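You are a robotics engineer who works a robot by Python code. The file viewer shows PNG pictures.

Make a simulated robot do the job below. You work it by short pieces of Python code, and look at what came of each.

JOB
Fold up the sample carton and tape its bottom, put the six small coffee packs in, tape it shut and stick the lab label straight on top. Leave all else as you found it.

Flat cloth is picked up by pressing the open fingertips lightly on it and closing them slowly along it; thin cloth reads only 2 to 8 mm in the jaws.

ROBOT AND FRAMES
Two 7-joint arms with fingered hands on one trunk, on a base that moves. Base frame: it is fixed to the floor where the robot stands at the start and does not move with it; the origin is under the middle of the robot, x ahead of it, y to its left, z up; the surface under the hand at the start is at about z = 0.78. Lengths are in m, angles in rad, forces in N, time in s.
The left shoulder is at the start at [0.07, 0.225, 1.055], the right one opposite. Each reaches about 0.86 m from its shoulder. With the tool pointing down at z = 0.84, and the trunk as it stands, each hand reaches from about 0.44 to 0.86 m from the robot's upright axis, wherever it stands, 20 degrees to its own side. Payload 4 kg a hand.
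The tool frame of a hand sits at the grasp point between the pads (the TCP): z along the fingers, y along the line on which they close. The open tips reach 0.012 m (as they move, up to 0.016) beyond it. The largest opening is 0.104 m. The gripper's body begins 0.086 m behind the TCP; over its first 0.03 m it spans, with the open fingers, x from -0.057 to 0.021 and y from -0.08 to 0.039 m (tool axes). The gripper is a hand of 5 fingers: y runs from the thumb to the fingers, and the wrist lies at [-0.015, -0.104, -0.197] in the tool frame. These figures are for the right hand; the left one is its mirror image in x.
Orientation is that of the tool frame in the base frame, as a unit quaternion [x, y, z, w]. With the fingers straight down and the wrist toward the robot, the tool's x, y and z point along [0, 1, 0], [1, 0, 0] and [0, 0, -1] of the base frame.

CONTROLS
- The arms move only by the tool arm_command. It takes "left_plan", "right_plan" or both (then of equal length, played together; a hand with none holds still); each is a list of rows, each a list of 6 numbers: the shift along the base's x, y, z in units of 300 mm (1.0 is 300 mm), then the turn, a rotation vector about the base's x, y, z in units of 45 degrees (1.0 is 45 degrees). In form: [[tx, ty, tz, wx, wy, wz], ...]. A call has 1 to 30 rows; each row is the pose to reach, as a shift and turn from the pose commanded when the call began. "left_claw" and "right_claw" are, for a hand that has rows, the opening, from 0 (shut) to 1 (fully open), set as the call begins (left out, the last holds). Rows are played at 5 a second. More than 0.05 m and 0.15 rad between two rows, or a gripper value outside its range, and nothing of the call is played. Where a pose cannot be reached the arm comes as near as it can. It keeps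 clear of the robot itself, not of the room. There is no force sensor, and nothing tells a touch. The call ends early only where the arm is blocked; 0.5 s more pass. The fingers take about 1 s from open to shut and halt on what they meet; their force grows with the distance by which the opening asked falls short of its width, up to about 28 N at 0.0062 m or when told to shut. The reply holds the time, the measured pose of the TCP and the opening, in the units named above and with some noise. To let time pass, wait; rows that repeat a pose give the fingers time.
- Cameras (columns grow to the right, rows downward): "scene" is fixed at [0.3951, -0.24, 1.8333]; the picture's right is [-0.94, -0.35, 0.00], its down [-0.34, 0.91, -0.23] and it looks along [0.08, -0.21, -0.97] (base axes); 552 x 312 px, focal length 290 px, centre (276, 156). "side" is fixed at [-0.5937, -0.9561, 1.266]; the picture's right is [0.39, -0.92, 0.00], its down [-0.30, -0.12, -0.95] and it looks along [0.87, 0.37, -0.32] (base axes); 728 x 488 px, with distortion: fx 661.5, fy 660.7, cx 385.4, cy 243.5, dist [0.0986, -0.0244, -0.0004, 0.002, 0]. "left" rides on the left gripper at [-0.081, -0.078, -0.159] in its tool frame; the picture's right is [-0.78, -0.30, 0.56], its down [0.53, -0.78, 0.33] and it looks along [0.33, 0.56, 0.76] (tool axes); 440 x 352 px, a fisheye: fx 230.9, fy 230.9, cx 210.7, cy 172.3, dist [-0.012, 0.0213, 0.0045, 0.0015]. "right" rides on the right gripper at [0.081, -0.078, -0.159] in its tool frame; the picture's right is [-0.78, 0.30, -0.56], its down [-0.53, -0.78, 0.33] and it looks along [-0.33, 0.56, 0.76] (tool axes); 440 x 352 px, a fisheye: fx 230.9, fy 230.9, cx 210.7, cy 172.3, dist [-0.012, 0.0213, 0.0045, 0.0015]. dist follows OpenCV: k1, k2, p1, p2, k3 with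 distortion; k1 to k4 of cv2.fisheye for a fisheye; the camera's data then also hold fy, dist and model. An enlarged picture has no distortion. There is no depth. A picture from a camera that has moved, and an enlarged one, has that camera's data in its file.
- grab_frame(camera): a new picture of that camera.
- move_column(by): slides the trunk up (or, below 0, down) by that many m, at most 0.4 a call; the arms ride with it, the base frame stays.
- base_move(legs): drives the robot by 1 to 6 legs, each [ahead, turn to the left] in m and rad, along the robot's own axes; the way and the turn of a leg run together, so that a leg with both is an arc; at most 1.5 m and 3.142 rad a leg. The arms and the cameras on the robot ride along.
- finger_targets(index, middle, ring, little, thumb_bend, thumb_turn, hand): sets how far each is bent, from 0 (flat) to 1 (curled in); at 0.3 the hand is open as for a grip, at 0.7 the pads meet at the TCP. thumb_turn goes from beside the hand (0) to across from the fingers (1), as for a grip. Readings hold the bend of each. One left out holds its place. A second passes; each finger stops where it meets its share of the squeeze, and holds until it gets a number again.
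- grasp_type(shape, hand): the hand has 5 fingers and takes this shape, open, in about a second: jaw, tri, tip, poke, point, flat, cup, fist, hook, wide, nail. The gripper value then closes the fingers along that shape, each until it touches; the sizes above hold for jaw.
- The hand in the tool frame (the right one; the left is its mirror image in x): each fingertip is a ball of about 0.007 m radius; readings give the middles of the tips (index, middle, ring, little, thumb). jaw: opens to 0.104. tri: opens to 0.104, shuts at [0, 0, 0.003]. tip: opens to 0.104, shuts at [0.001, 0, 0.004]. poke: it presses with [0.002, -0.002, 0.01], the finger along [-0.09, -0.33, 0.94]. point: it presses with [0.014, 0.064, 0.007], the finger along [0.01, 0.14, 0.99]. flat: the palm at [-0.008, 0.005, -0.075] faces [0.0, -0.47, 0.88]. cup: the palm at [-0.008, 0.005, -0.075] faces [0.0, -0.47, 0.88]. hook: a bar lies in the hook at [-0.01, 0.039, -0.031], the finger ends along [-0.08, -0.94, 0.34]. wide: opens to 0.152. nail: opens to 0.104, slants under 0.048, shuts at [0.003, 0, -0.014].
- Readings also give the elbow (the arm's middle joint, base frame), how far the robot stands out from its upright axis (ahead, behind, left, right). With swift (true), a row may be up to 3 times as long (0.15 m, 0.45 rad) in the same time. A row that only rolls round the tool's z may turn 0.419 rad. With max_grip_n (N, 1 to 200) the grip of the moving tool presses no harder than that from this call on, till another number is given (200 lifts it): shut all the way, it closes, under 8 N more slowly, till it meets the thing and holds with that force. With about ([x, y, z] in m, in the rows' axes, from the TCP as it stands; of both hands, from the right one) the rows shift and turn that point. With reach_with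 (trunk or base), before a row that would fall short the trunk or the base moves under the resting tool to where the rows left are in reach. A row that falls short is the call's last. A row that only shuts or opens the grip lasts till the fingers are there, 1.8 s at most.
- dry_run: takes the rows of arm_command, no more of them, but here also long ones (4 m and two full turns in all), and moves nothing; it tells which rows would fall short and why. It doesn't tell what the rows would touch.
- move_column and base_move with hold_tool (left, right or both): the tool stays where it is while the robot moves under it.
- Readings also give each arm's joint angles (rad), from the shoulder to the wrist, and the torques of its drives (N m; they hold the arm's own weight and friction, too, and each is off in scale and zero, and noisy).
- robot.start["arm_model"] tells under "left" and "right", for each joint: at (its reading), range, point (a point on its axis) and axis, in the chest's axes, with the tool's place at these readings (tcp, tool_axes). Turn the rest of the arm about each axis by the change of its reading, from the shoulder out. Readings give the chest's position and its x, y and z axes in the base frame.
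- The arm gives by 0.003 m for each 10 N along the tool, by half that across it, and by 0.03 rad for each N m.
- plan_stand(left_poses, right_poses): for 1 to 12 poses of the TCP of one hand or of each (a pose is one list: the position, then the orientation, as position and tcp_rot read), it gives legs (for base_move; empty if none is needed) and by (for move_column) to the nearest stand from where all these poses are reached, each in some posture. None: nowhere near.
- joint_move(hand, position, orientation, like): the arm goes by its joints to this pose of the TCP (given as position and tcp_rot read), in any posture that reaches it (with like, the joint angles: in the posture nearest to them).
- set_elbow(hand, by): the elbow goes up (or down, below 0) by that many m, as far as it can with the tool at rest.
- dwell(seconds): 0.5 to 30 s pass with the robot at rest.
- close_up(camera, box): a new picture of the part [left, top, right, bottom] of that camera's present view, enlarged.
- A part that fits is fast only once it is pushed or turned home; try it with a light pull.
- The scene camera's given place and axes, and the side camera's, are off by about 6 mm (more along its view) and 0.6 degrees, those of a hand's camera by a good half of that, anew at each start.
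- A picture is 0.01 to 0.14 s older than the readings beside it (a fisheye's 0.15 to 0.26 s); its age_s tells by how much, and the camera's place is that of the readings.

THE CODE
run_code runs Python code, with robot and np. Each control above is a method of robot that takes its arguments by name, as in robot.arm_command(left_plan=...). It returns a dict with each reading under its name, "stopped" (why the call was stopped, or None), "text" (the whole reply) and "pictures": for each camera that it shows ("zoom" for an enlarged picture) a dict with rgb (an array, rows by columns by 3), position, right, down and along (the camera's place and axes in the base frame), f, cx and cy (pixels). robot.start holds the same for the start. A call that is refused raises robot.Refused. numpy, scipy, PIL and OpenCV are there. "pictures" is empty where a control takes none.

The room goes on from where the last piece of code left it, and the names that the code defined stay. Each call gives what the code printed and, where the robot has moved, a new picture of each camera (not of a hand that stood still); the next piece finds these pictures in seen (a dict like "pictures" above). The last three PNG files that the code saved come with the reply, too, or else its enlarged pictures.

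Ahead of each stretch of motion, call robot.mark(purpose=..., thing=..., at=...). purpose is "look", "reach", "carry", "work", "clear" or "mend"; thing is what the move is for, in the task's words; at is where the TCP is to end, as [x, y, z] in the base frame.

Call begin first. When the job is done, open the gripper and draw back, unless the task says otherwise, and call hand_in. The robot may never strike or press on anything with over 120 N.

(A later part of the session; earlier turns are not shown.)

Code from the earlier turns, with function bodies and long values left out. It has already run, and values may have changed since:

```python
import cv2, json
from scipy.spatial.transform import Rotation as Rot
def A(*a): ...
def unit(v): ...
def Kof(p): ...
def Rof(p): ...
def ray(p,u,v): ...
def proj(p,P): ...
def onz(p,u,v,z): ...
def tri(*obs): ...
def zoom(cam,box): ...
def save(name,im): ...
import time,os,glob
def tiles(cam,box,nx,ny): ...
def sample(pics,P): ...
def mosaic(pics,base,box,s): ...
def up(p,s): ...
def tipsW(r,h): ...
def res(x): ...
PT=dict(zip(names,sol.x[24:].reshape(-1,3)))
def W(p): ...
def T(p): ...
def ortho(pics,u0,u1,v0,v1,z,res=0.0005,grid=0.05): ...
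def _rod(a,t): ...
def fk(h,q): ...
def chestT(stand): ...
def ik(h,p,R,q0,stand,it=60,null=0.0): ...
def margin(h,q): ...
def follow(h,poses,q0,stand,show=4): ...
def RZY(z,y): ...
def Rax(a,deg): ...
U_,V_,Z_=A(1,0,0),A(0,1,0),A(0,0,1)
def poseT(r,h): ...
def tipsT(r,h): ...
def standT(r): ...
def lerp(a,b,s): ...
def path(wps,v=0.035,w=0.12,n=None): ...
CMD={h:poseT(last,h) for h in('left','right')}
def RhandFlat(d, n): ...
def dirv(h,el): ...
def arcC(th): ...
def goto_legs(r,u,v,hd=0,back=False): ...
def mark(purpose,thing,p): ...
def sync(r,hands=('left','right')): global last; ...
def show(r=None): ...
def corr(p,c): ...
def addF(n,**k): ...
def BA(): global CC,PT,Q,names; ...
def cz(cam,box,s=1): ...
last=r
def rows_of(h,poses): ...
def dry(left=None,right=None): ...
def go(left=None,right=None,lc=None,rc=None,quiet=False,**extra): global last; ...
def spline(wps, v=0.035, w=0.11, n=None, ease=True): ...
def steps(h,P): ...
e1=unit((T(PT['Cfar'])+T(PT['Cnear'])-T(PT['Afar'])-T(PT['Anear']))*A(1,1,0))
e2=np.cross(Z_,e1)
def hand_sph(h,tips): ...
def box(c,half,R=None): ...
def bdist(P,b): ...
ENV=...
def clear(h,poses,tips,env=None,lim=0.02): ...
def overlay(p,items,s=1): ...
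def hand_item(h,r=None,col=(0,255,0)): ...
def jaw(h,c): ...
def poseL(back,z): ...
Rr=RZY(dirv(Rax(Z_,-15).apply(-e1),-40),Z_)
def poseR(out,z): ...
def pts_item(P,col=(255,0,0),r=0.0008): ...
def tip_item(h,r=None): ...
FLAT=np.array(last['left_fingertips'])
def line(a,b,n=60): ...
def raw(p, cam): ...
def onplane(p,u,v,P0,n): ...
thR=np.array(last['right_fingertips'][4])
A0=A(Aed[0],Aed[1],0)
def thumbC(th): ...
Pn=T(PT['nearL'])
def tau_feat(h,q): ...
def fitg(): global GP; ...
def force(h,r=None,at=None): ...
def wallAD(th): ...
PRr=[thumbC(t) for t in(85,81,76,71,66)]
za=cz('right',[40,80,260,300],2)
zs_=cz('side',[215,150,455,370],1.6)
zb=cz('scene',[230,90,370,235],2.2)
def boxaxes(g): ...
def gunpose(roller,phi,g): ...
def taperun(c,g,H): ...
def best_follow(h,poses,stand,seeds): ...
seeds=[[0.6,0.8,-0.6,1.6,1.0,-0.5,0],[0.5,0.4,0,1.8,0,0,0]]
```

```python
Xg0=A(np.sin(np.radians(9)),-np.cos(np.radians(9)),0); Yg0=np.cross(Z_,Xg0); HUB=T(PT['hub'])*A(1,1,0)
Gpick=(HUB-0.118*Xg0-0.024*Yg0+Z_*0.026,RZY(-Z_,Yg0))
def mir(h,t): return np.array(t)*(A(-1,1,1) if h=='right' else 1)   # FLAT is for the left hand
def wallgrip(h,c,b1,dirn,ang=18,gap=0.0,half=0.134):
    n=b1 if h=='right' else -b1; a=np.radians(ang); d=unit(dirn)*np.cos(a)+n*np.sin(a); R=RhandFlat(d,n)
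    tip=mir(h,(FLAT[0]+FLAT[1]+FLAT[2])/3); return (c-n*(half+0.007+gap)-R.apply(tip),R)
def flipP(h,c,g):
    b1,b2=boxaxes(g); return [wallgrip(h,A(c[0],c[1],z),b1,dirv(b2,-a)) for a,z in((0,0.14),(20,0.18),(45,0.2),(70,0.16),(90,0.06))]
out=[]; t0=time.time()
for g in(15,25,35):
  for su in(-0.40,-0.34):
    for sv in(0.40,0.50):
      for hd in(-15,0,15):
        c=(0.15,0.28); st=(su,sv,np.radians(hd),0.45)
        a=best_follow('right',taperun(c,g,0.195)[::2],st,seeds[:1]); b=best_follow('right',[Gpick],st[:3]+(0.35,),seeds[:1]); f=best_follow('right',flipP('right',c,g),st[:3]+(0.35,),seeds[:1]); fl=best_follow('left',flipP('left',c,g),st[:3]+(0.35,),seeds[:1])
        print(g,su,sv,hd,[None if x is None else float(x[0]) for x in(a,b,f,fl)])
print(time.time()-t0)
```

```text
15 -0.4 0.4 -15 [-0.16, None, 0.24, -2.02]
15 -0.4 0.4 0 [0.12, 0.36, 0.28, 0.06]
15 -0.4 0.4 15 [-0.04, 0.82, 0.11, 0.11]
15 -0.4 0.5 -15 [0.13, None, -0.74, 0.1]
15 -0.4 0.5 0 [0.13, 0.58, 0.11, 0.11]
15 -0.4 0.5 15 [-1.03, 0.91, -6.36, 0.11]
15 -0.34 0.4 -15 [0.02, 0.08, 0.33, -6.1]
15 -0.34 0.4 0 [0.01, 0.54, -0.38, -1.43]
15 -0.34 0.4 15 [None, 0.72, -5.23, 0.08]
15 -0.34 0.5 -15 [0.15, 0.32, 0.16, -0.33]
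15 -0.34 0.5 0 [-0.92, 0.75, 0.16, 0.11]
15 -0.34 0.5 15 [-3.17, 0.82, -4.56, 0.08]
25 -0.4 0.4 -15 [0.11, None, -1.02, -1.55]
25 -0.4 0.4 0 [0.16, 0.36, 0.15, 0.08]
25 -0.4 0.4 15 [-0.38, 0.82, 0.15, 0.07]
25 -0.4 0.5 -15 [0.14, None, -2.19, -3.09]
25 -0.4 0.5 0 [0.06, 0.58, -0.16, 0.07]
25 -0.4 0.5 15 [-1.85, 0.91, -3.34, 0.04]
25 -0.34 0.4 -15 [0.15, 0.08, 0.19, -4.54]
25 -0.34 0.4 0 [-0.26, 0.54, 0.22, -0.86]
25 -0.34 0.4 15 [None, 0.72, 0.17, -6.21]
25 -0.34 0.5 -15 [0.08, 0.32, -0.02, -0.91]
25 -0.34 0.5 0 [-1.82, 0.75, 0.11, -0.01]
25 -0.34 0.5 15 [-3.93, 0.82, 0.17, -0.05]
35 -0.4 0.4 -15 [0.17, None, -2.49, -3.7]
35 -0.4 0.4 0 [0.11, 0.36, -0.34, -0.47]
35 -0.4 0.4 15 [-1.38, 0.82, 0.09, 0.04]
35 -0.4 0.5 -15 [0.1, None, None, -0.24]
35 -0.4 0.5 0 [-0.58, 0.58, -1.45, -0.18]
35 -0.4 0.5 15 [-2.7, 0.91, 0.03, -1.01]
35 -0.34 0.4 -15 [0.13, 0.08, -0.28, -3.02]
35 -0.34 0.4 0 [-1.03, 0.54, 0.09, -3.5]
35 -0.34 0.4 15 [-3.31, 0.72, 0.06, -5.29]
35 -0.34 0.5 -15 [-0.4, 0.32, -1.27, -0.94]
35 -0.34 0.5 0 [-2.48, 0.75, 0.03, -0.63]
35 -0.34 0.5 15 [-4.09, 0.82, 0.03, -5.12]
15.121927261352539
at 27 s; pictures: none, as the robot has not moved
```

```python
c0=A0+e1*0.1405+Z_*0.092; g0=np.degrees(np.arctan2(e2[1],e2[0])); print(c0,g0)
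def standup(h,gfin=20,cfin=A(0.15,0.28,0.1405),a0=5):
    out=[]
    for s in np.linspace(0,1,7):
        b1,b2=boxaxes(g0+(gfin-g0)*s); c=c0+(cfin-c0)*s; c[2]+=0.06*np.sin(np.pi*s)
        out.append(wallgrip(h,c,b1,dirv(b2,-(a0+90*s))))
    return out
def tripod(h,c,b1,up,gap=0.0,half=0.134):  # up: direction from fingers to thumb
    n=b1 if h=='right' else -b1; R=RZY(n,-up); return (c-n*(half+0.007+gap)-R.apply([(0.005 if h=='left' else -0.005),0,0.003]),R)
def standup2(h,gfin=20,cfin=A(0.15,0.28,0.1405)):
    out=[]
    for s in np.linspace(0,1,7):
        b1,b2=boxaxes(g0+(gfin-g0)*s); c=c0+(cfin-c0)*s; c[2]+=0.06*np.sin(np.pi*s)
        out.append(tripod(h,c,b1,dirv(-b2,90*s)))
    return out
st=standT(last)
for f in(standup,standup2):
  for h in('left','right'):
    P=f(h); q,_,_=follow(h,path([CMD[h],P[0]]),last[h+'_joint angles'],st,show=0); follow(h,P,q,st,show=2)
print()
for st2 in[(-0.42,0.45,0,0.6),(-0.42,0.45,0,0.4)]:
    follow('right',taperun((0.15,0.28),20,0.195),[0.3,1.5,-1,1.8,0,-1,1],st2,show=5)
```

```text
[0.1272 0.3405 0.092 ] 7.030853010688807
left 0 err 0.0000 [-0.58  0.58 -0.03  2.18  2.01 -0.29  0.06] mrg 0.33 elbow [-0.43  0.68  0.14] wrist [-0.14  0.59  0.11]
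left 2 err 0.0225 [ 2.03  1.35 -2.55  2.49  2.84  0.46  0.54] mrg 0.02 elbow [-0.21  0.82  0.41] wrist [-0.08  0.57  0.28]
left 4 err 0.0001 [ 1.89  1.26 -1.92  2.41  1.28 -0.66  2.97] mrg 0.04 elbow [-0.18  0.81  0.42] wrist [-0.03  0.54  0.38]
left 6 err 0.0000 [ 1.73  1.09 -1.81  2.05  1.95 -0.77  2.73] mrg 0.27 elbow [-0.13  0.78  0.41] wrist [0.07 0.55 0.37]
right 0 err 0.0000 [-0.2   0.6  -0.4   2.08  1.64 -0.3   0.43] mrg 0.43 elbow [-0.33 -0.13  0.11] wrist [-0.07  0.04  0.11]
right 2 err 0.0000 [ 0.24  0.72 -0.29  2.25  1.24 -1.    1.7 ] mrg 0.26 elbow [-0.21 -0.16  0.15] wrist [0.   0.01 0.29]
right 4 err 0.0000 [ 0.81  0.69 -0.49  1.86  1.59 -1.48  1.97] mrg 0.53 elbow [-0.09 -0.15  0.22] wrist [0.12 0.01 0.38]
right 6 err 0.0001 [ 1.17  0.5  -0.84  1.19  1.8  -1.79  1.94] mrg 0.22 elbow [-0.01 -0.09  0.28] wrist [0.26 0.02 0.37]
left 0 err 0.0000 [-0.19  0.52  0.06  1.74  2.1  -0.77 -0.01] mrg 0.76 elbow [-0.33  0.67  0.1 ] wrist [-0.02  0.67  0.08]
left 2 err 0.0000 [-0.1   1.11 -0.27  2.11  1.66 -0.31  1.3 ] mrg 0.41 elbow [-0.29  0.79  0.23] wrist [-0.03  0.64  0.2 ]
left 4 err 0.0000 [ 0.16  1.16 -0.4   2.18  1.44 -0.64  2.13] mrg 0.33 elbow [-0.26  0.8   0.25] wrist [-0.01  0.61  0.26]
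left 6 err 0.0000 [ 0.29  1.03 -0.5   2.07  1.59 -0.91  2.44] mrg 0.44 elbow [-0.23  0.78  0.22] wrist [0.02 0.6  0.24]
right 0 err 0.0000 [ 0.11  0.37 -0.2   1.6   1.9  -0.85  0.09] mrg 0.77 elbow [-0.24 -0.07  0.08] wrist [ 0.07 -0.01  0.08]
right 2 err 0.0000 [ 0.38  0.65 -0.39  1.72  1.72 -0.94  1.  ] mrg 0.80 elbow [-0.18 -0.14  0.14] wrist [ 0.11 -0.03  0.2 ]
right 4 err 0.0000 [ 0.7   0.68 -0.55  1.51  1.78 -1.32  1.43] mrg 0.69 elbow [-0.11 -0.15  0.19] wrist [ 0.18 -0.04  0.26]
right 6 err 0.0000 [ 0.97  0.55 -0.79  1.03  1.85 -1.69  1.58] mrg 0.32 elbow [-0.05 -0.11  0.23] wrist [ 0.26 -0.04  0.24]

right 0 err 0.0001 [ 0.08  0.35 -0.02  1.88 -0.54 -0.55  2.39] mrg 0.61 elbow [-0.3   0.11  0.29] wrist [-0.01  0.14  0.39]
right 5 err 0.0000 [-0.08 -0.17 -0.15  2.06 -1.14 -0.4   2.18] mrg 0.23 elbow [-0.36  0.28  0.27] wrist [-0.07  0.3   0.39]
right 10 err 0.0001 [ 0.04 -0.03 -0.92  1.74 -1.89 -1.06  2.52] mrg 0.37 elbow [-0.32  0.25  0.27] wrist [-0.14  0.5   0.32]
right 15 err 0.0000 [ 0.18  0.06 -1.09  1.66 -1.65 -1.32  2.69] mrg 0.31 elbow [-0.28  0.22  0.28] wrist [-0.14  0.5   0.29]
right 16 err 0.0000 [ 0.16  0.09 -1.02  1.77 -1.55 -1.29  2.71] mrg 0.29 elbow [-0.29  0.21  0.28] wrist [-0.13  0.48  0.32]
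right 0 err 0.0002 [ 0.57  0.88 -0.34  2.11 -0.08 -1.13  2.5 ] mrg 0.40 elbow [-0.22 -0.02  0.23] wrist [-0.01  0.14  0.39]
right 5 err 0.0000 [ 0.6   0.36 -0.53  2.32 -0.59 -1.37  2.03] mrg 0.19 elbow [-0.16  0.12  0.15] wrist [-0.07  0.3   0.39]
right 10 err 0.0000 [ 0.53 -0.05 -1.08  2.1  -1.3  -1.36  1.83] mrg 0.35 elbow [-0.18  0.26  0.12] wrist [-0.14  0.5   0.32]
right 15 err 0.0000 [ 0.4  -0.06 -1.04  2.07 -1.35 -1.36  2.04] mrg 0.34 elbow [-0.21  0.26  0.1 ] wrist [-0.14  0.5   0.29]
right 16 err 0.0000 [ 0.39 -0.08 -0.95  2.14 -1.26 -1.37  2.05] mrg 0.32 elbow [-0.21  0.27  0.1 ] wrist [-0.13  0.48  0.32]
at 27 s; pictures: none, as the robot has not moved
```

```python
def wallAD(th,s0=0.012):
    t=np.radians(th); d=e1*np.cos(t)+Z_*np.sin(t)
    return box(A0+e1*s0+d*0.09+Z_*0.003,[0.14,0.09,0.0015],Rot.from_matrix(np.array([e2,d,np.cross(e2,d)]).T))
clear('left',[CMD['left']],FLAT,{'AD':wallAD(126)},0.02)
def thumbW(th,r=0.170):
    t=np.radians(th); b=A0+e1*(0.2713+r*np.cos(t)+0.0105*np.sin(t))+Z_*(0.003+r*np.sin(t)-0.0105*np.cos(t))
    return (b-Rr.apply(thR)-Z_*0.0015,Rr)
PRr=[thumbW(t) for t in(73,80,88,97,106,114,120,124,125,125,121,114,106,98,91,84,77)]
print(steps('right',PRr))
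mark('work','sample carton',thumbW(125)[0])
go(None,PRr)
zs_=cz('side',[215,150,455,370],1.6); zb=cz('scene',[230,90,370,235],2.2)
save('b.png',zs_['rgb']); save('c.png',zb['rgb'])
```

```text
left clearance {('AD', 'f0'): (-0.0005, 0), ('AD', 'palm'): (0.0123, 0), ('AD', 'f1'): (0.0041, 0), ('AD', 'f2'): (0.0064, 0), ('AD', 'f3'): (0.0154, 0), ('AD', 'thumb'): (0.0108, 0), ('AD', 'wrist'): (-0.003, 0), ('AD', 'cam'): (0.0136, 0)}
(np.float64(0.0267), 0.0)
t 30.7 stopped None stand [-0.364  0.276  0.003  0.385]
left p [0.0629 0.5817 0.0039] dp [0.5 0.3 1. ] dR [-0.1 -0.2 -0.2] w 0.096 flat [0.0, 0.0, 0.0, 0.02, 0.32, 0.0] 
   q [0.527, 1.295, -0.979, 2.066, 1.082, -0.798, -0.375] tau [8.14, 11.28, 6.39, 2.6, 0.03, 0.83, -0.04] elbow [-0.23  0.82  0.3 ]
right p [0.1495 0.1737 0.1825] dp [-1.4  1.5  2.4] dR [-0.1 -0.2 -0. ] w 0.0211 jaw [0.62, 0.62, 0.62, 0.62, 0.61, 1.0] 
   q [0.616, 0.822, -0.675, 1.651, 2.402, -0.935, -1.384] tau [9.57, 7.75, 8.42, 3.98, 0.85, 0.21, 0.13] elbow [-0.14 -0.18  0.2 ]
at 31 s; pictures: scene, right, side, b.png, c.png
```

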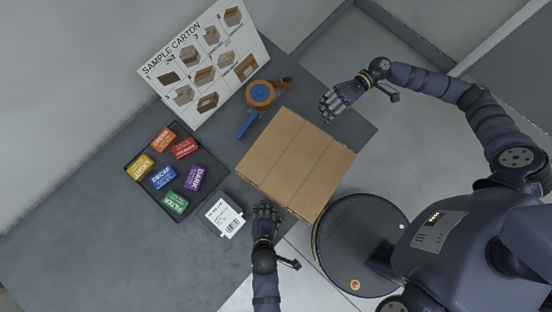

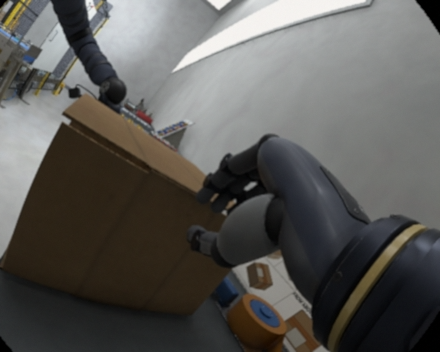

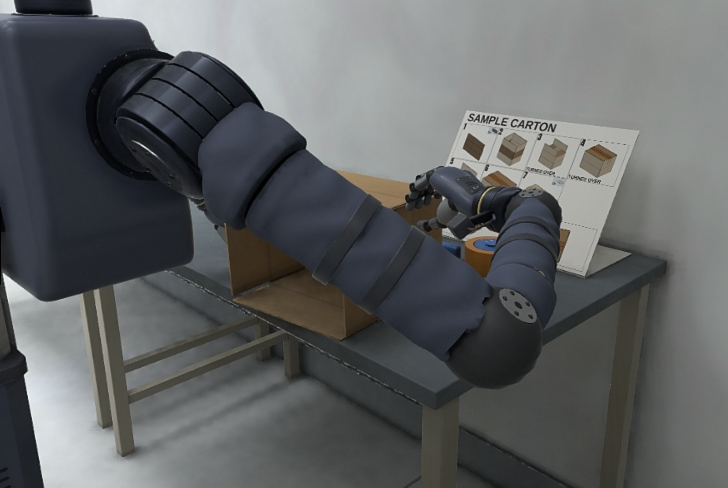

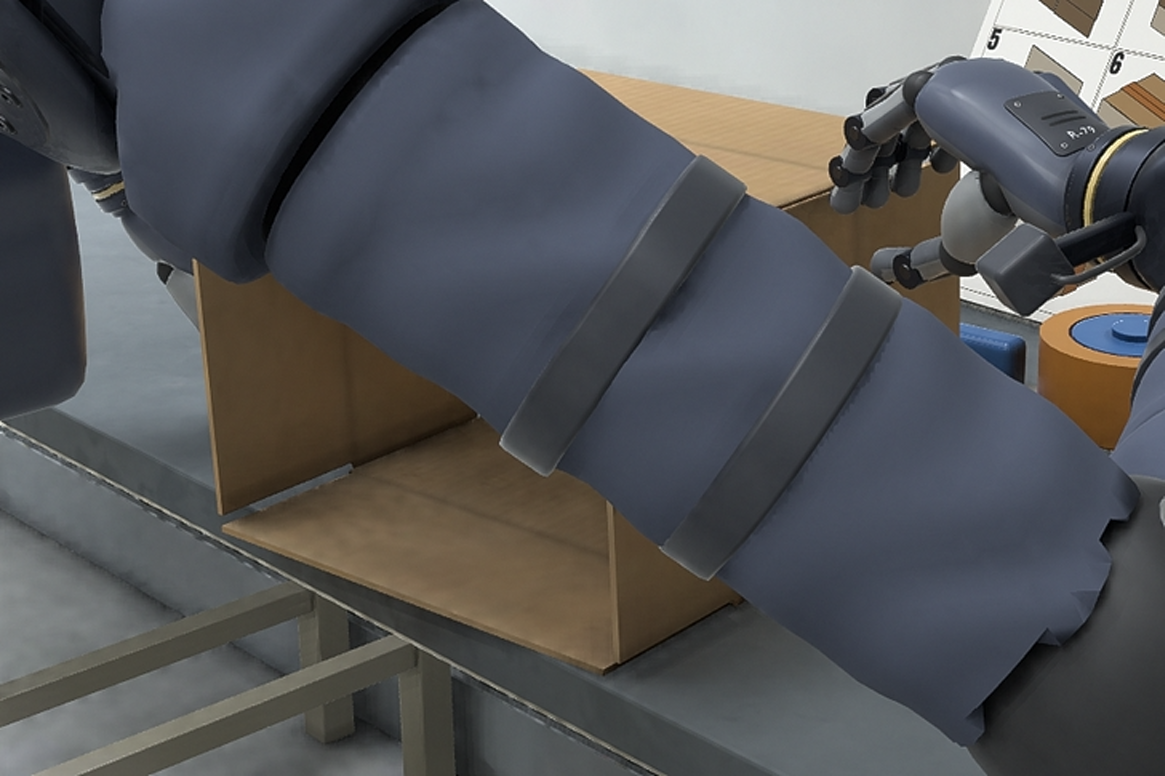

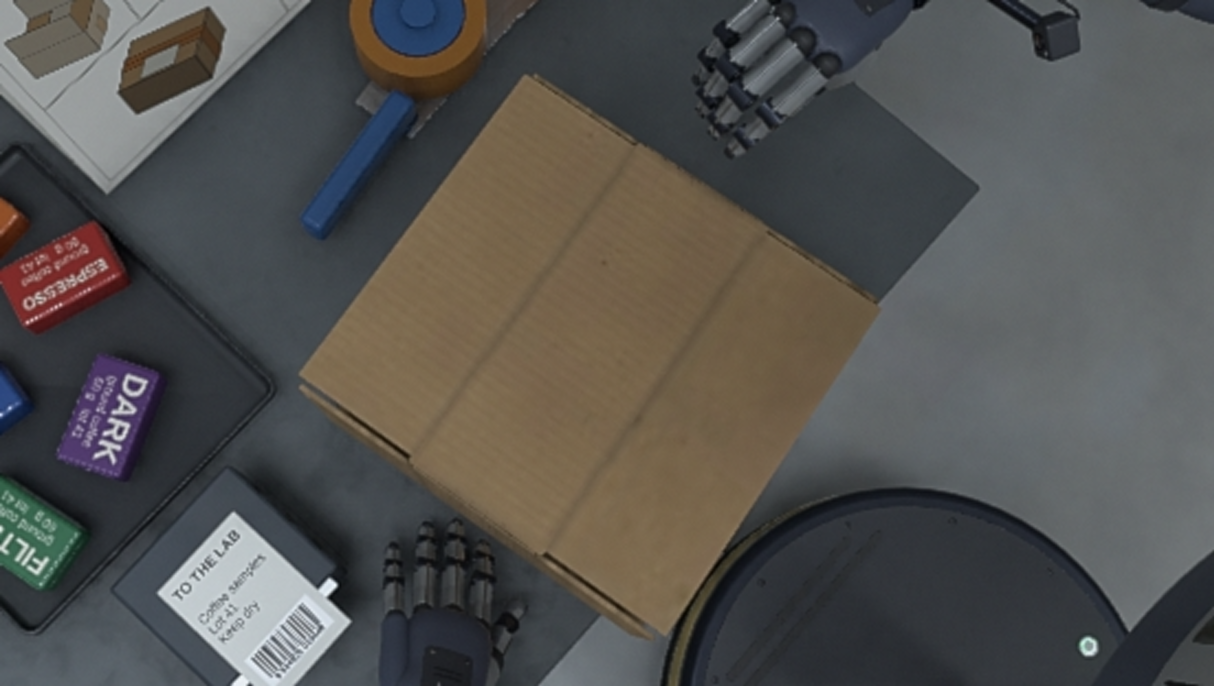

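```python
for nm,uv in(('A',(220,514)),('AD up',(197,262)),('B',(620,663)),('BC up',(611,503))):
    X=onplane(zs_,*uv,Pn,e2); print(nm,X,'s',(X-A0)@e1)
for uv in[(300,374),(526,74),(880,311),(657,636),(411,461),(541,556),(635,146),(767,233)]:
    X=T(onz(zb,*uv,0.78+0.185)); print(uv,'s %.4f t %.4f'%((X-A0)@e1,(X-A0)@e2))
mark('reach','sample carton',A0+e1*0.29+Z_*0.092)
r=robot.finger_targets(index=0.04,middle=0.0,ring=0.035,little=0.03,thumb_bend=0.32,thumb_turn=0.0,hand='right'); last=r
print(r['right_fingertips'],r['right_bend'],r['right_shape'])
```

```text
A [-0.0265  0.4564  0.0076] s 0.006687359487549307
AD up [-0.0268  0.4585  0.1405] s 0.004504881429235241
B [0.0063 0.1904 0.0099] s 0.2746192705386937
BC up [0.0058 0.1939 0.0852] s 0.2711836875176537
(300, 374) s 0.0022 t 0.1421
(526, 74) s 0.2560 t 0.1453
(880, 311) s 0.2569 t -0.1375
(657, 636) s 0.0017 t -0.1364
(411, 461) s -0.0007 t 0.0508
(541, 556) s -0.0007 t -0.0504
(635, 146) s 0.2569 t 0.0560
(767, 233) s 0.2580 t -0.0489
[[0.009, 0.0711, -0.0027], [-0.0101, 0.071, 0.0028], [-0.0301, 0.0713, -0.005], [-0.0475, 0.0622, -0.0229], [0.048, -0.0583, -0.0051]] [0.22, 0.23, 0.22, 0.24, 0.32, 0.67] fingers
at 32 s; pictures: scene, right, side
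```

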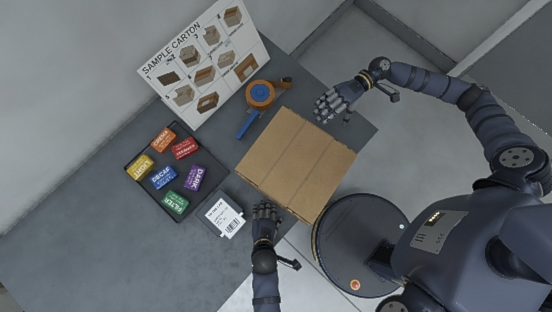

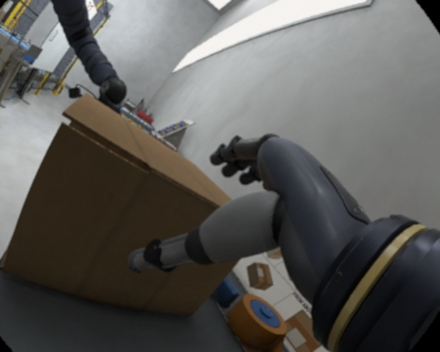

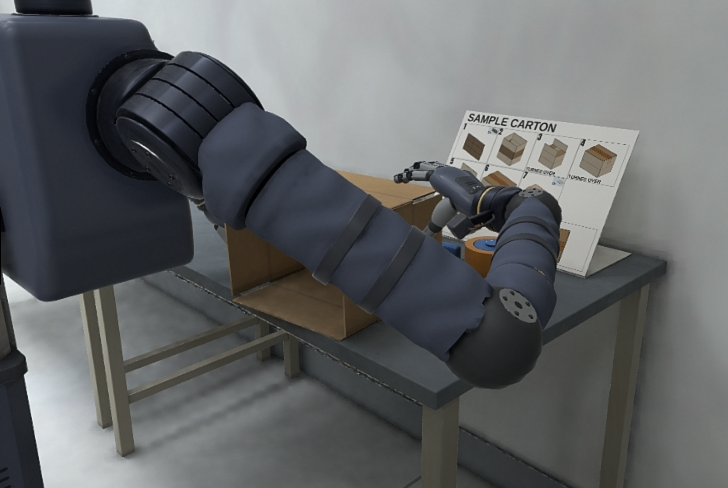

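```python
g0=7.5; c0=A0+e1*0.1355+e2*0.002+Z_*0.092; HALF=0.134
TIPS={'left':FLAT.copy(),'right':mir('right',FLAT)}
def wallgrip(h,c,b1,dirn,ang=30,gap=0.0,roll=0):
    n=b1 if h=='right' else -b1; a=np.radians(ang); d=unit(dirn)*np.cos(a)+n*np.sin(a); R=Rax(d,roll)*RhandFlat(d,n)
    t=R.apply(TIPS[h][:3]); m=t.mean(0); m=m+n*((t@n).max()-m@n)
    return (c-n*(HALF+0.007+gap)-m,R)
def standup(h,gap=0,gfin=20,cfin=A(0.15,0.28,0.1405),a0=0,ss=np.linspace(0,1,7)):
    out=[]
    for s in ss:
        b1,b2=boxaxes(g0+(gfin-g0)*s); c=c0+(cfin-c0)*s; c[2]+=0.06*np.sin(np.pi*s)
        out.append(wallgrip(h,c,b1,dirv(b2,-(a0+90*s)),gap=gap))
    return out
b1,b2=boxaxes(g0)
tube={'tube':box(c0,[0.1405,0.134,0.092],Rax(Z_,g0))}
preL=wallgrip('left',c0,b1,b2,gap=0.022); preR=wallgrip('right',c0,b1,b2,gap=0.022)
wl=lerp(CMD['left'],preL,0.35); wl=(wl[0]+A(-0.02,0.01,0.01),wl[1]); wr=lerp(CMD['right'],preR,0.3); wr=(wr[0]+A(0,-0.06,0),wr[1])
PL=spline([CMD['left'],wl,preL],n=17); PRr=spline([CMD['right'],wr,preR],n=17)
print(steps('left',PL),steps('right',PRr))
clear('left',PL,TIPS['left'],{**ENV,**tube}); clear('right',PRr,TIPS['right'],{**ENV,**tube})
st=standT(last)
for h,P in(('left',PL),('right',PRr)):
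    q,_,_=follow(h,P,last[h+'_joint angles'],st,show=0); follow(h,path(standup(h),n=3),q,st,show=3)
dry(PL[1::2]+[PL[-1]]+path(standup('left'),n=3),PRr[1::2]+[PRr[-1]]+path(standup('right'),n=3))
```

```text
(np.float64(0.0112), 0.154) (np.float64(0.0142), 0.116)
left clearance {('table', 'f0'): (0.0134, 0), ('table', 'f1'): (0.0097, 0), ('tube', 'f0'): (0.0034, 0), ('tube', 'f1'): (0.0039, 0), ('tube', 'f2'): (0.0194, 0)}
right clearance {}
left 0 err 0.0000 [-0.53  0.53  0.16  2.11  2.01 -0.68  0.15] mrg 0.41 elbow [-0.42  0.67  0.13] wrist [-0.11  0.64  0.12]
left 3 err 0.0000 [-0.55  0.85  0.13  2.35  1.64 -0.43  0.99] mrg 0.17 elbow [-0.39  0.75  0.19] wrist [-0.11  0.62  0.2 ]
left 6 err 0.0000 [-0.38  0.98  0.15  2.46  1.29 -0.61  1.79] mrg 0.05 elbow [-0.34  0.78  0.21] wrist [-0.09  0.6   0.27]
left 9 err 0.0000 [-0.07  1.    0.05  2.46  1.32 -0.88  2.19] mrg 0.05 elbow [-0.29  0.78  0.21] wrist [-0.07  0.59  0.32]
left 12 err 0.0000 [ 0.21  0.96 -0.1   2.37  1.41 -1.07  2.44] mrg 0.14 elbow [-0.24  0.77  0.2 ] wrist [-0.03  0.59  0.35]
left 15 err 0.0000 [ 0.36  0.91 -0.22  2.24  1.5  -1.18  2.59] mrg 0.27 elbow [-0.2   0.76  0.2 ] wrist [0.01 0.58 0.35]
left 17 err 0.0000 [ 0.43  0.87 -0.29  2.14  1.56 -1.22  2.66] mrg 0.34 elbow [-0.19  0.75  0.2 ] wrist [0.03 0.59 0.34]
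right 0 err 0.0000 [-0.15  0.45 -0.13  1.97  1.78 -0.84  0.33] mrg 0.55 elbow [-0.32 -0.09  0.09] wrist [-0.02 -0.01  0.12]
right 3 err 0.0000 [ 0.02  0.63 -0.17  2.08  1.65 -0.89  0.92] mrg 0.43 elbow [-0.27 -0.14  0.12] wrist [ 0.01 -0.02  0.2 ]
right 6 err 0.0000 [ 0.27  0.73 -0.22  2.05  1.67 -1.06  1.33] mrg 0.46 elbow [-0.21 -0.17  0.15] wrist [ 0.05 -0.03  0.28]
right 9 err 0.0000 [ 0.54  0.76 -0.34  1.91  1.76 -1.26  1.58] mrg 0.61 elbow [-0.15 -0.17  0.19] wrist [ 0.1  -0.04  0.32]
right 12 err 0.0000 [ 0.78  0.73 -0.5   1.68  1.85 -1.44  1.72] mrg 0.57 elbow [-0.1  -0.16  0.22] wrist [ 0.15 -0.04  0.35]
right 15 err 0.0000 [ 0.99  0.66 -0.69  1.4   1.94 -1.6   1.78] mrg 0.41 elbow [-0.06 -0.14  0.25] wrist [ 0.21 -0.03  0.35]
right 17 err 0.0000 [ 1.11  0.59 -0.82  1.16  1.99 -1.71  1.78] mrg 0.30 elbow [-0.03 -0.12  0.27] wrist [ 0.26 -0.03  0.34]
left hand would fall short: row 27 (row 27: joint 7 at its end (1 is at the shoulder); short by 0.002 m and 0.436 rad; another posture of the arm reaches the last pose; with reach_with the robot looks for a place from which the rows are in reach)
left fingertips at the last pose, as now bent (base frame): [[0.429, -0.368, 0.925], [0.406, -0.37, 0.913], [0.385, -0.368, 0.924], [0.363, -0.356, 0.946], [0.459, -0.346, 0.964]]
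right fingertips at the last pose, as now bent (base frame): [[0.413, -0.643, 0.951], [0.394, -0.637, 0.95], [0.374, -0.643, 0.951], [0.355, -0.661, 0.959], [0.451, -0.653, 1.08]]
at 32 s; pictures: scene, side
```

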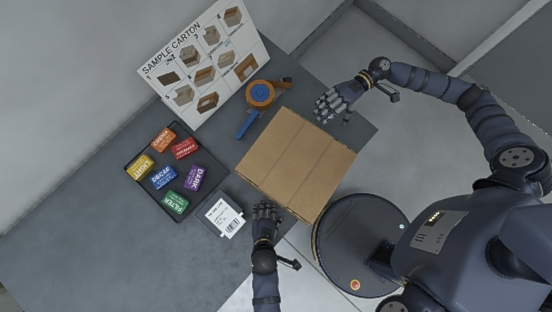

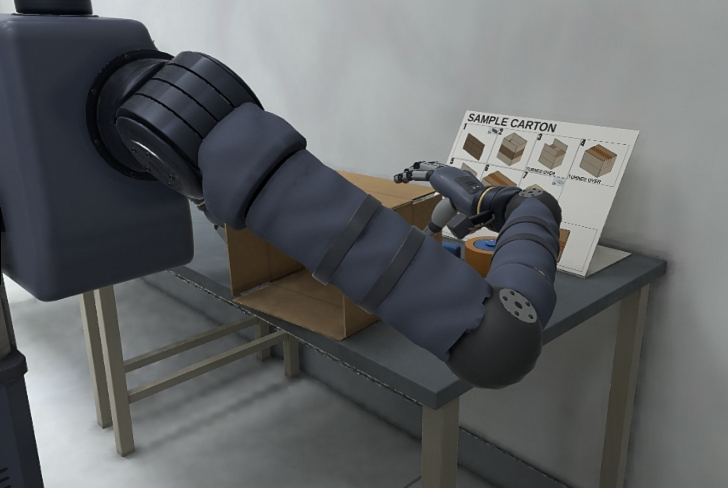

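```python
def standup(h,gap=0,gfin=18,cfin=A(0.16,0.28,0.1405),a0=0,ss=np.linspace(0,1,7),off=0.008):
    out=[]
    for s in ss:
        b1,b2=boxaxes(g0+(gfin-g0)*s); c=c0+(cfin-c0)*s; c[2]+=0.045*np.sin(np.pi*s)+0.012*np.sin(np.pi*min(1,s*2.5))**2*(s<0.4)
        out.append(wallgrip(h,c+off*dirv(b2,90-90*s),b1,dirv(b2,-(a0+90*s)),gap=gap))
    return out
def tubebox(s,gfin=18,cfin=A(0.16,0.28,0.1405)):
    g=g0+(gfin-g0)*s; c=c0+(cfin-c0)*s; c[2]+=0.045*np.sin(np.pi*s)+0.012*np.sin(np.pi*min(1,s*2.5))**2*(s<0.4)
    return box(c,[0.1405,0.134,0.092],Rax(Z_,g)*Rax(V_,90*s))
def corners(b): return b[0]+b[2].apply(np.array([[i,j,k] for i in(-1,1) for j in(-1,1) for k in(-1,1)])*b[1])
print([ (round(s,2),round(corners(tubebox(s))[:,2].min(),3),round(corners(tubebox(s))[:,0].max(),3)) for s in np.linspace(0,1,13)])
for aL in(-15,-25):
    SL=standup('left',a0=aL); SR=standup('right',a0=-5)
    preL=standup('left',gap=0.022,a0=aL)[0]; preR=standup('right',gap=0.022,a0=-5)[0]
    wl=lerp(CMD['left'],preL,0.35); wl=(wl[0]+A(-0.02,0.01,0.01),wl[1]); wr=lerp(CMD['right'],preR,0.3); wr=(wr[0]+A(0,-0.06,0),wr[1])
    PL=spline([CMD['left'],wl,preL],n=20); PRr=spline([CMD['right'],wr,preR],n=20)
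    clear('left',PL+SL,TIPS['left']); clear('right',PRr+SR,TIPS['right'])
    dry(PL[1::2]+path(SL,n=3),PRr[1::2]+path(SR,n=3))
```

```text
[(np.float64(0.0), np.float64(-0.0), np.float64(0.285)), (np.float64(0.08), np.float64(0.003), np.float64(0.3)), (np.float64(0.17), np.float64(0.009), np.float64(0.313)), (np.float64(0.25), np.float64(0.007), np.float64(0.322)), (np.float64(0.33), np.float64(0.0), np.float64(0.329)), (np.float64(0.42), np.float64(-0.003), np.float64(0.333)), (np.float64(0.5), np.float64(-0.003), np.float64(0.334)), (np.float64(0.58), np.float64(-0.004), np.float64(0.333)), (np.float64(0.67), np.float64(-0.004), np.float64(0.328)), (np.float64(0.75), np.float64(-0.005), np.float64(0.321)), (np.float64(0.83), np.float64(-0.005), np.float64(0.312)), (np.float64(0.92), np.float64(-0.003), np.float64(0.302)), (np.float64(1.0), np.float64(-0.0), np.float64(0.289))]
left clearance {('table', 'f0'): (0.0114, 0), ('table', 'f1'): (0.0081, 0), ('table', 'f2'): (0.0188, 0)}
right clearance {}
every row is in reach
left fingertips at the last pose, as now bent (base frame): [[0.45, -0.374, 0.93], [0.43, -0.375, 0.913], [0.407, -0.371, 0.918], [0.381, -0.359, 0.934], [0.469, -0.352, 0.976]]
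right fingertips at the last pose, as now bent (base frame): [[0.423, -0.647, 0.953], [0.405, -0.641, 0.95], [0.384, -0.647, 0.949], [0.364, -0.663, 0.956], [0.45, -0.658, 1.085]]
left clearance {('table', 'f0'): (0.0111, 0), ('table', 'f1'): (0.0078, 0), ('table', 'f2'): (0.0186, 0), ('table', 'palm'): (0.007, 20), ('table', 'wrist'): (0.0141, 20)}
right clearance {}
every row is in reach
left fingertips at the last pose, as now bent (base frame): [[0.448, -0.374, 0.934], [0.432, -0.375, 0.913], [0.408, -0.372, 0.914], [0.379, -0.359, 0.925], [0.459, -0.351, 0.981]]
right fingertips at the last pose, as now bent (base frame): [[0.423, -0.647, 0.953], [0.405, -0.641, 0.95], [0.384, -0.647, 0.949], [0.364, -0.663, 0.956], [0.45, -0.658, 1.085]]
at 32 s; pictures: scene, side
```

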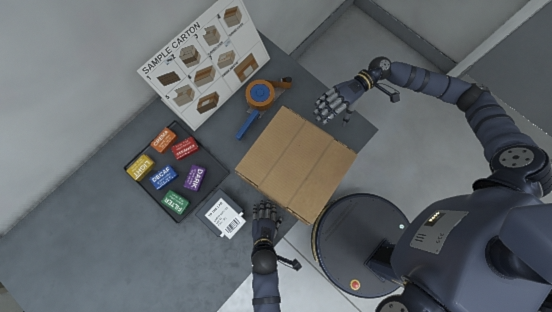

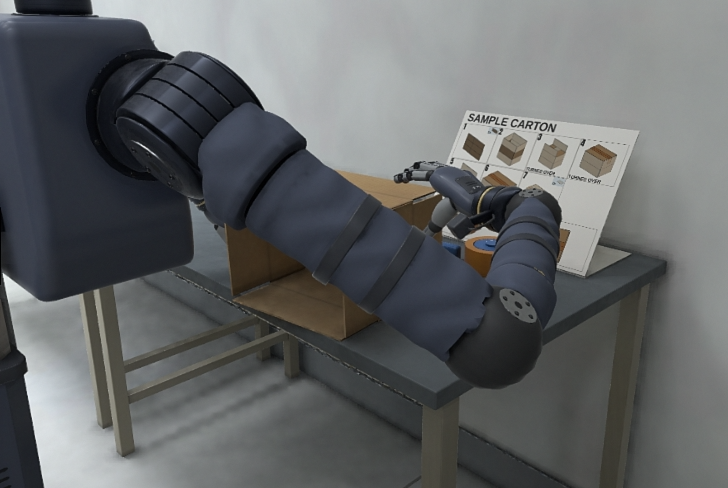

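```python
aL=-20; aR=-5
preL=standup('left',gap=0.022,a0=aL)[0]; preR=standup('right',gap=0.022,a0=aR)[0]
wl=lerp(CMD['left'],preL,0.35); wl=(wl[0]+A(-0.02,0.014,0.012),wl[1]); wr=lerp(CMD['right'],preR,0.3); wr=(wr[0]+A(0,-0.06,0),wr[1])
PL=spline([CMD['left'],wl,preL],n=22); PRr=spline([CMD['right'],wr,preR],n=22)
print(steps('left',PL),steps('right',PRr))
clear('left',PL,TIPS['left'],{**ENV,**tube})
mark('reach','sample carton',preR[0])
go(PL,PRr)
print(last['right_fingertips'],last['right_bend'])
r=robot.finger_targets(index=0.04,middle=0.0,ring=0.035,little=0.03,thumb_bend=0.32,thumb_turn=0.0,hand='left'); last=r
print(r['left_fingertips'],r['left_bend'])
b1,b2=boxaxes(g0)
for h in('left','right'): print(h,((tipsT(last,h)-c0)@np.array([b1,b2,Z_]).T))
```

```text
(np.float64(0.0078), 0.111) (np.float64(0.011), 0.085)
left clearance {('table', 'f0'): (0.0107, 0), ('table', 'f1'): (0.0074, 0), ('table', 'f2'): (0.0183, 0), ('tube', 'f0'): (0.0037, 0), ('tube', 'f1'): (0.0038, 0), ('tube', 'f2'): (0.0189, 0), ('table', 'palm'): (0.0166, 21)}
t 36.8 stopped None stand [-0.364  0.275  0.003  0.385]
left p [0.0118 0.4815 0.074 ] dp [-0.4  1.8 -1.1] dR [ 0.3 -0.  -0. ] w 0.096 flat [0.0, 0.0, 0.0, 0.03, 0.32, 0.0] 
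   q [-0.44, 0.621, -0.01, 1.758, 2.686, -0.88, -0.869] tau [2.6, 9.64, 4.24, 5.24, 0.57, -0.54, -0.21] elbow [-0.39  0.69  0.13]
right p [0.0462 0.1859 0.1028] dp [-1.5  0.2  1.5] dR [ 0.1 -0.1 -0. ] w 0.1489 fingers [0.04, 0.0, 0.03, 0.03, 0.34, 0.03] 
   q [-0.093, 0.723, -0.401, 1.862, 2.438, -0.616, -0.349] tau [4.7, 9.16, 5.82, 6.28, 0.48, -0.21, -0.16] elbow [-0.3  -0.16  0.13]
[[0.0112, 0.0918, -0.0204], [-0.0111, 0.1056, -0.0201], [-0.0318, 0.0951, -0.0202], [-0.0521, 0.0744, -0.0348], [0.1081, -0.0266, -0.0783]] [0.04, 0.0, 0.03, 0.03, 0.34, 0.03]
[[-0.0109, 0.0918, -0.02], [0.011, 0.106, -0.0204], [0.0326, 0.095, -0.0207], [0.0534, 0.0739, -0.0339], [-0.1002, 0.0023, -0.0646]] [0.04, 0.0, 0.03, 0.01, 0.33, 0.04]
left [[ 0.1664 -0.0152  0.024 ]
 [ 0.1664  0.0057  0.0084]
 [ 0.1671  0.0029 -0.0157]
 [ 0.1811 -0.0093 -0.0423]
 [ 0.2139 -0.1284  0.0777]]
right [[-0.1651 -0.0115  0.0303]
 [-0.1643  0.0042  0.0093]
 [-0.1648 -0.0044 -0.0123]
 [-0.1801 -0.0227 -0.0343]
 [-0.2271 -0.1361  0.1163]]
at 38 s; pictures: scene, right, left, side
```

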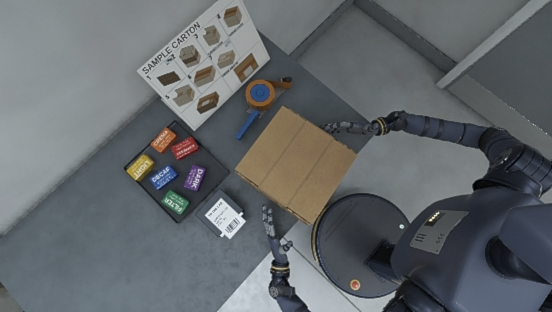

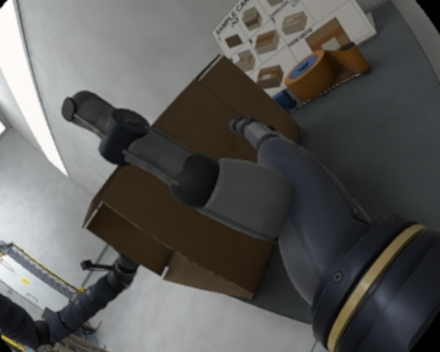

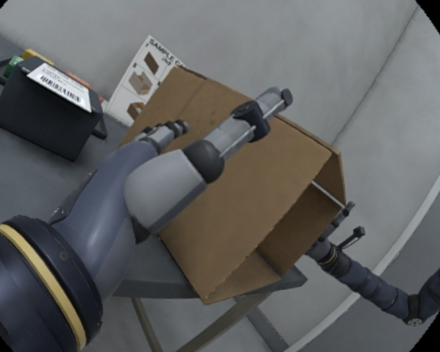

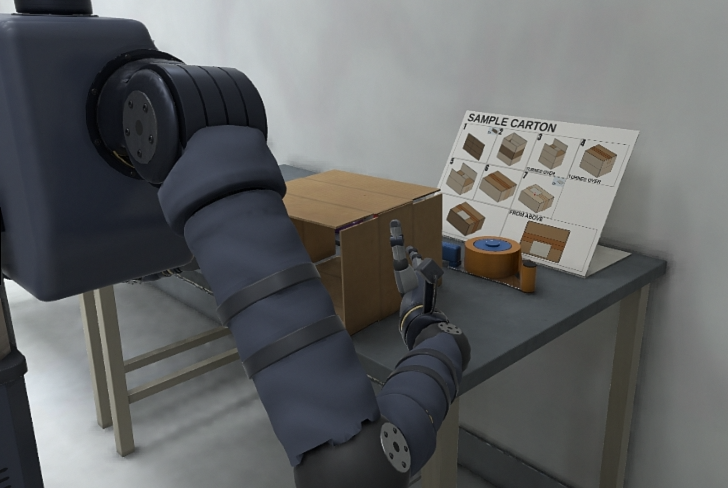

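```python
TIPS={h:np.array(last[h+'_fingertips']) for h in('left','right')}
gfin=18; cfin=A(0.16,0.28,0.1405)
def tube_at(s):
    e=s; g=g0+(gfin-g0)*e; c=c0+(cfin-c0)*e; a=np.radians(90*s)
    c[2]=0.1405*np.sin(a)+0.092*np.cos(a)+0.02*min(1,(1-s)/0.08+0.25)
    return c,g
def hold(h,c,g,s,gap):
    b1,b2=boxaxes(g); return wallgrip(h,c+0.008*dirv(b2,90-90*s),b1,dirv(b2,-((aL if h=='left' else aR)+90*s)),gap=gap)
GAP={'left':-0.0045,'right':-0.003}
P={}
for h in GAP:
    P[h]=[hold(h,c0,g0,0,x) for x in(0.012,0.004,0,GAP[h],GAP[h])]+[hold(h,c0+Z_*z,g0,0,GAP[h]) for z in(0.004,0.011,0.02)]+[hold(h,*tube_at(s),s,GAP[h]) for s in(0.03,0.08,0.14)]
mark('carry','sample carton',hold('right',cfin,gfin,1,0)[0])
go(P['left'],P['right'])
```

```text
t 40.8 stopped None stand [-0.364  0.275  0.003  0.385]
left p [0.0201 0.442  0.1467] dp [1.6 2.4 0.3] dR [0.1 0.2 0.5] w 0.1492 fingers [0.04, 0.0, 0.04, 0.0, 0.33, 0.01] 
   q [-0.52, 0.675, 0.037, 2.124, 2.409, -0.503, -0.34] tau [2.77, 9.05, 3.23, 6.66, 0.3, -0.53, -0.18] elbow [-0.41  0.71  0.15]
right p [0.0578 0.2003 0.1726] dp [-1.2 -1.6  0.9] dR [-0.1 -0.2 -0.6] w 0.1492 fingers [0.04, 0.0, 0.03, 0.03, 0.34, 0.03] 
   q [0.187, 0.997, -0.661, 2.082, 2.354, -0.325, 0.173] tau [5.32, 9.21, 7.35, 6.31, 0.32, -0.26, -0.27] elbow [-0.24 -0.22  0.2 ]
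at 41 s; pictures: scene, right, left, side
```

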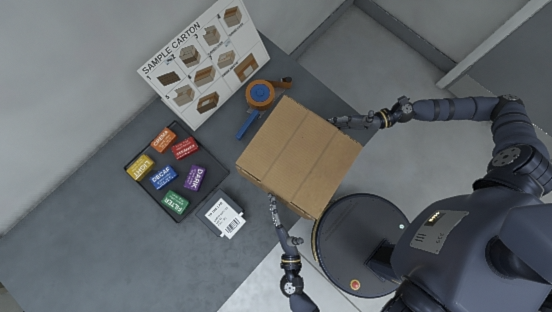

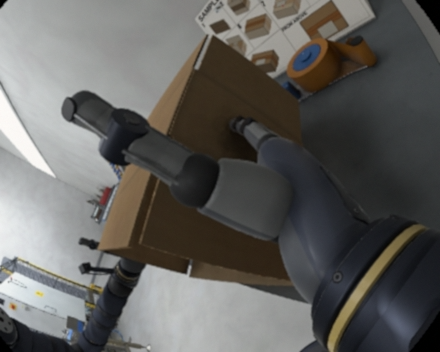

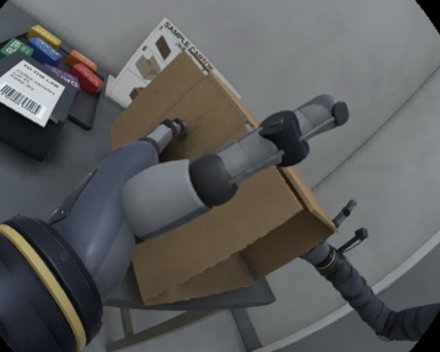

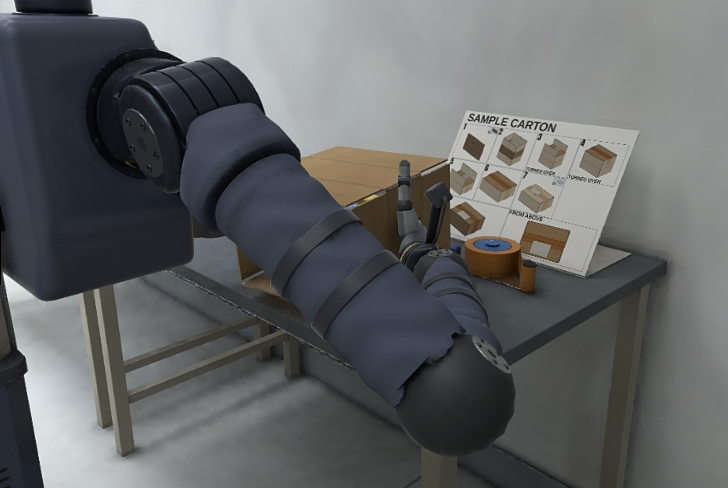

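```python
def wire(p,segs,col=(0,255,0),im=None):
    im=p['rgb'].copy() if im is None else im
    for a,b in segs:
        P=W(np.linspace(a,b,12)); ok=((P-p['position'])@p['along'])>0.03
        uv=proj(p,P)
        for i in range(11):
            if ok[i] and ok[i+1] and np.abs(uv[i:i+2]).max()<6000: cv2.line(im,tuple(int(x) for x in uv[i]),tuple(int(x) for x in uv[i+1]),col,1,cv2.LINE_AA)
    return im
def boxsegs(b):
    C=corners(b); return [(C[i],C[j]) for i in range(8) for j in range(i+1,8) if bin(i^j).count('1')==1]
c,g=tube_at(0.14); bb=box(c,[0.1405,0.134,0.092],Rax(Z_,g)*Rax(V_,90*0.14))
za=cz('side',[215,120,475,340],1.5); zb=cz('scene',[225,85,375,235],2.2); zc=cz('left',[90,20,370,320],2)
save('a.png',wire(za,boxsegs(bb))); save('b.png',wire(zb,boxsegs(bb))); save('c.png',wire(zc,boxsegs(bb)))
ss=np.linspace(0.14,1,17)[1:]
P={h:[hold(h,*tube_at(s),s,GAP[h]) for s in ss]+[hold(h,cfin+Z_*z,gfin,1,GAP[h]) for z in(0.002,-0.001)] for h in GAP}
print(steps('left',P['left']),steps('right',P['right'])); dry(P['left'],P['right'])
```

```text
(np.float64(0.0208), 0.085) (np.float64(0.0238), 0.085)
every row is in reach
left fingertips at the last pose, as now bent (base frame): [[0.447, -0.385, 0.932], [0.438, -0.382, 0.911], [0.407, -0.382, 0.916], [0.382, -0.364, 0.926], [0.503, -0.326, 1.075]]
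right fingertips at the last pose, as now bent (base frame): [[0.426, -0.659, 0.927], [0.406, -0.659, 0.91], [0.384, -0.657, 0.921], [0.362, -0.669, 0.94], [0.508, -0.729, 1.053]]
at 41 s; pictures: scene, side, a.png, b.png, c.png
```

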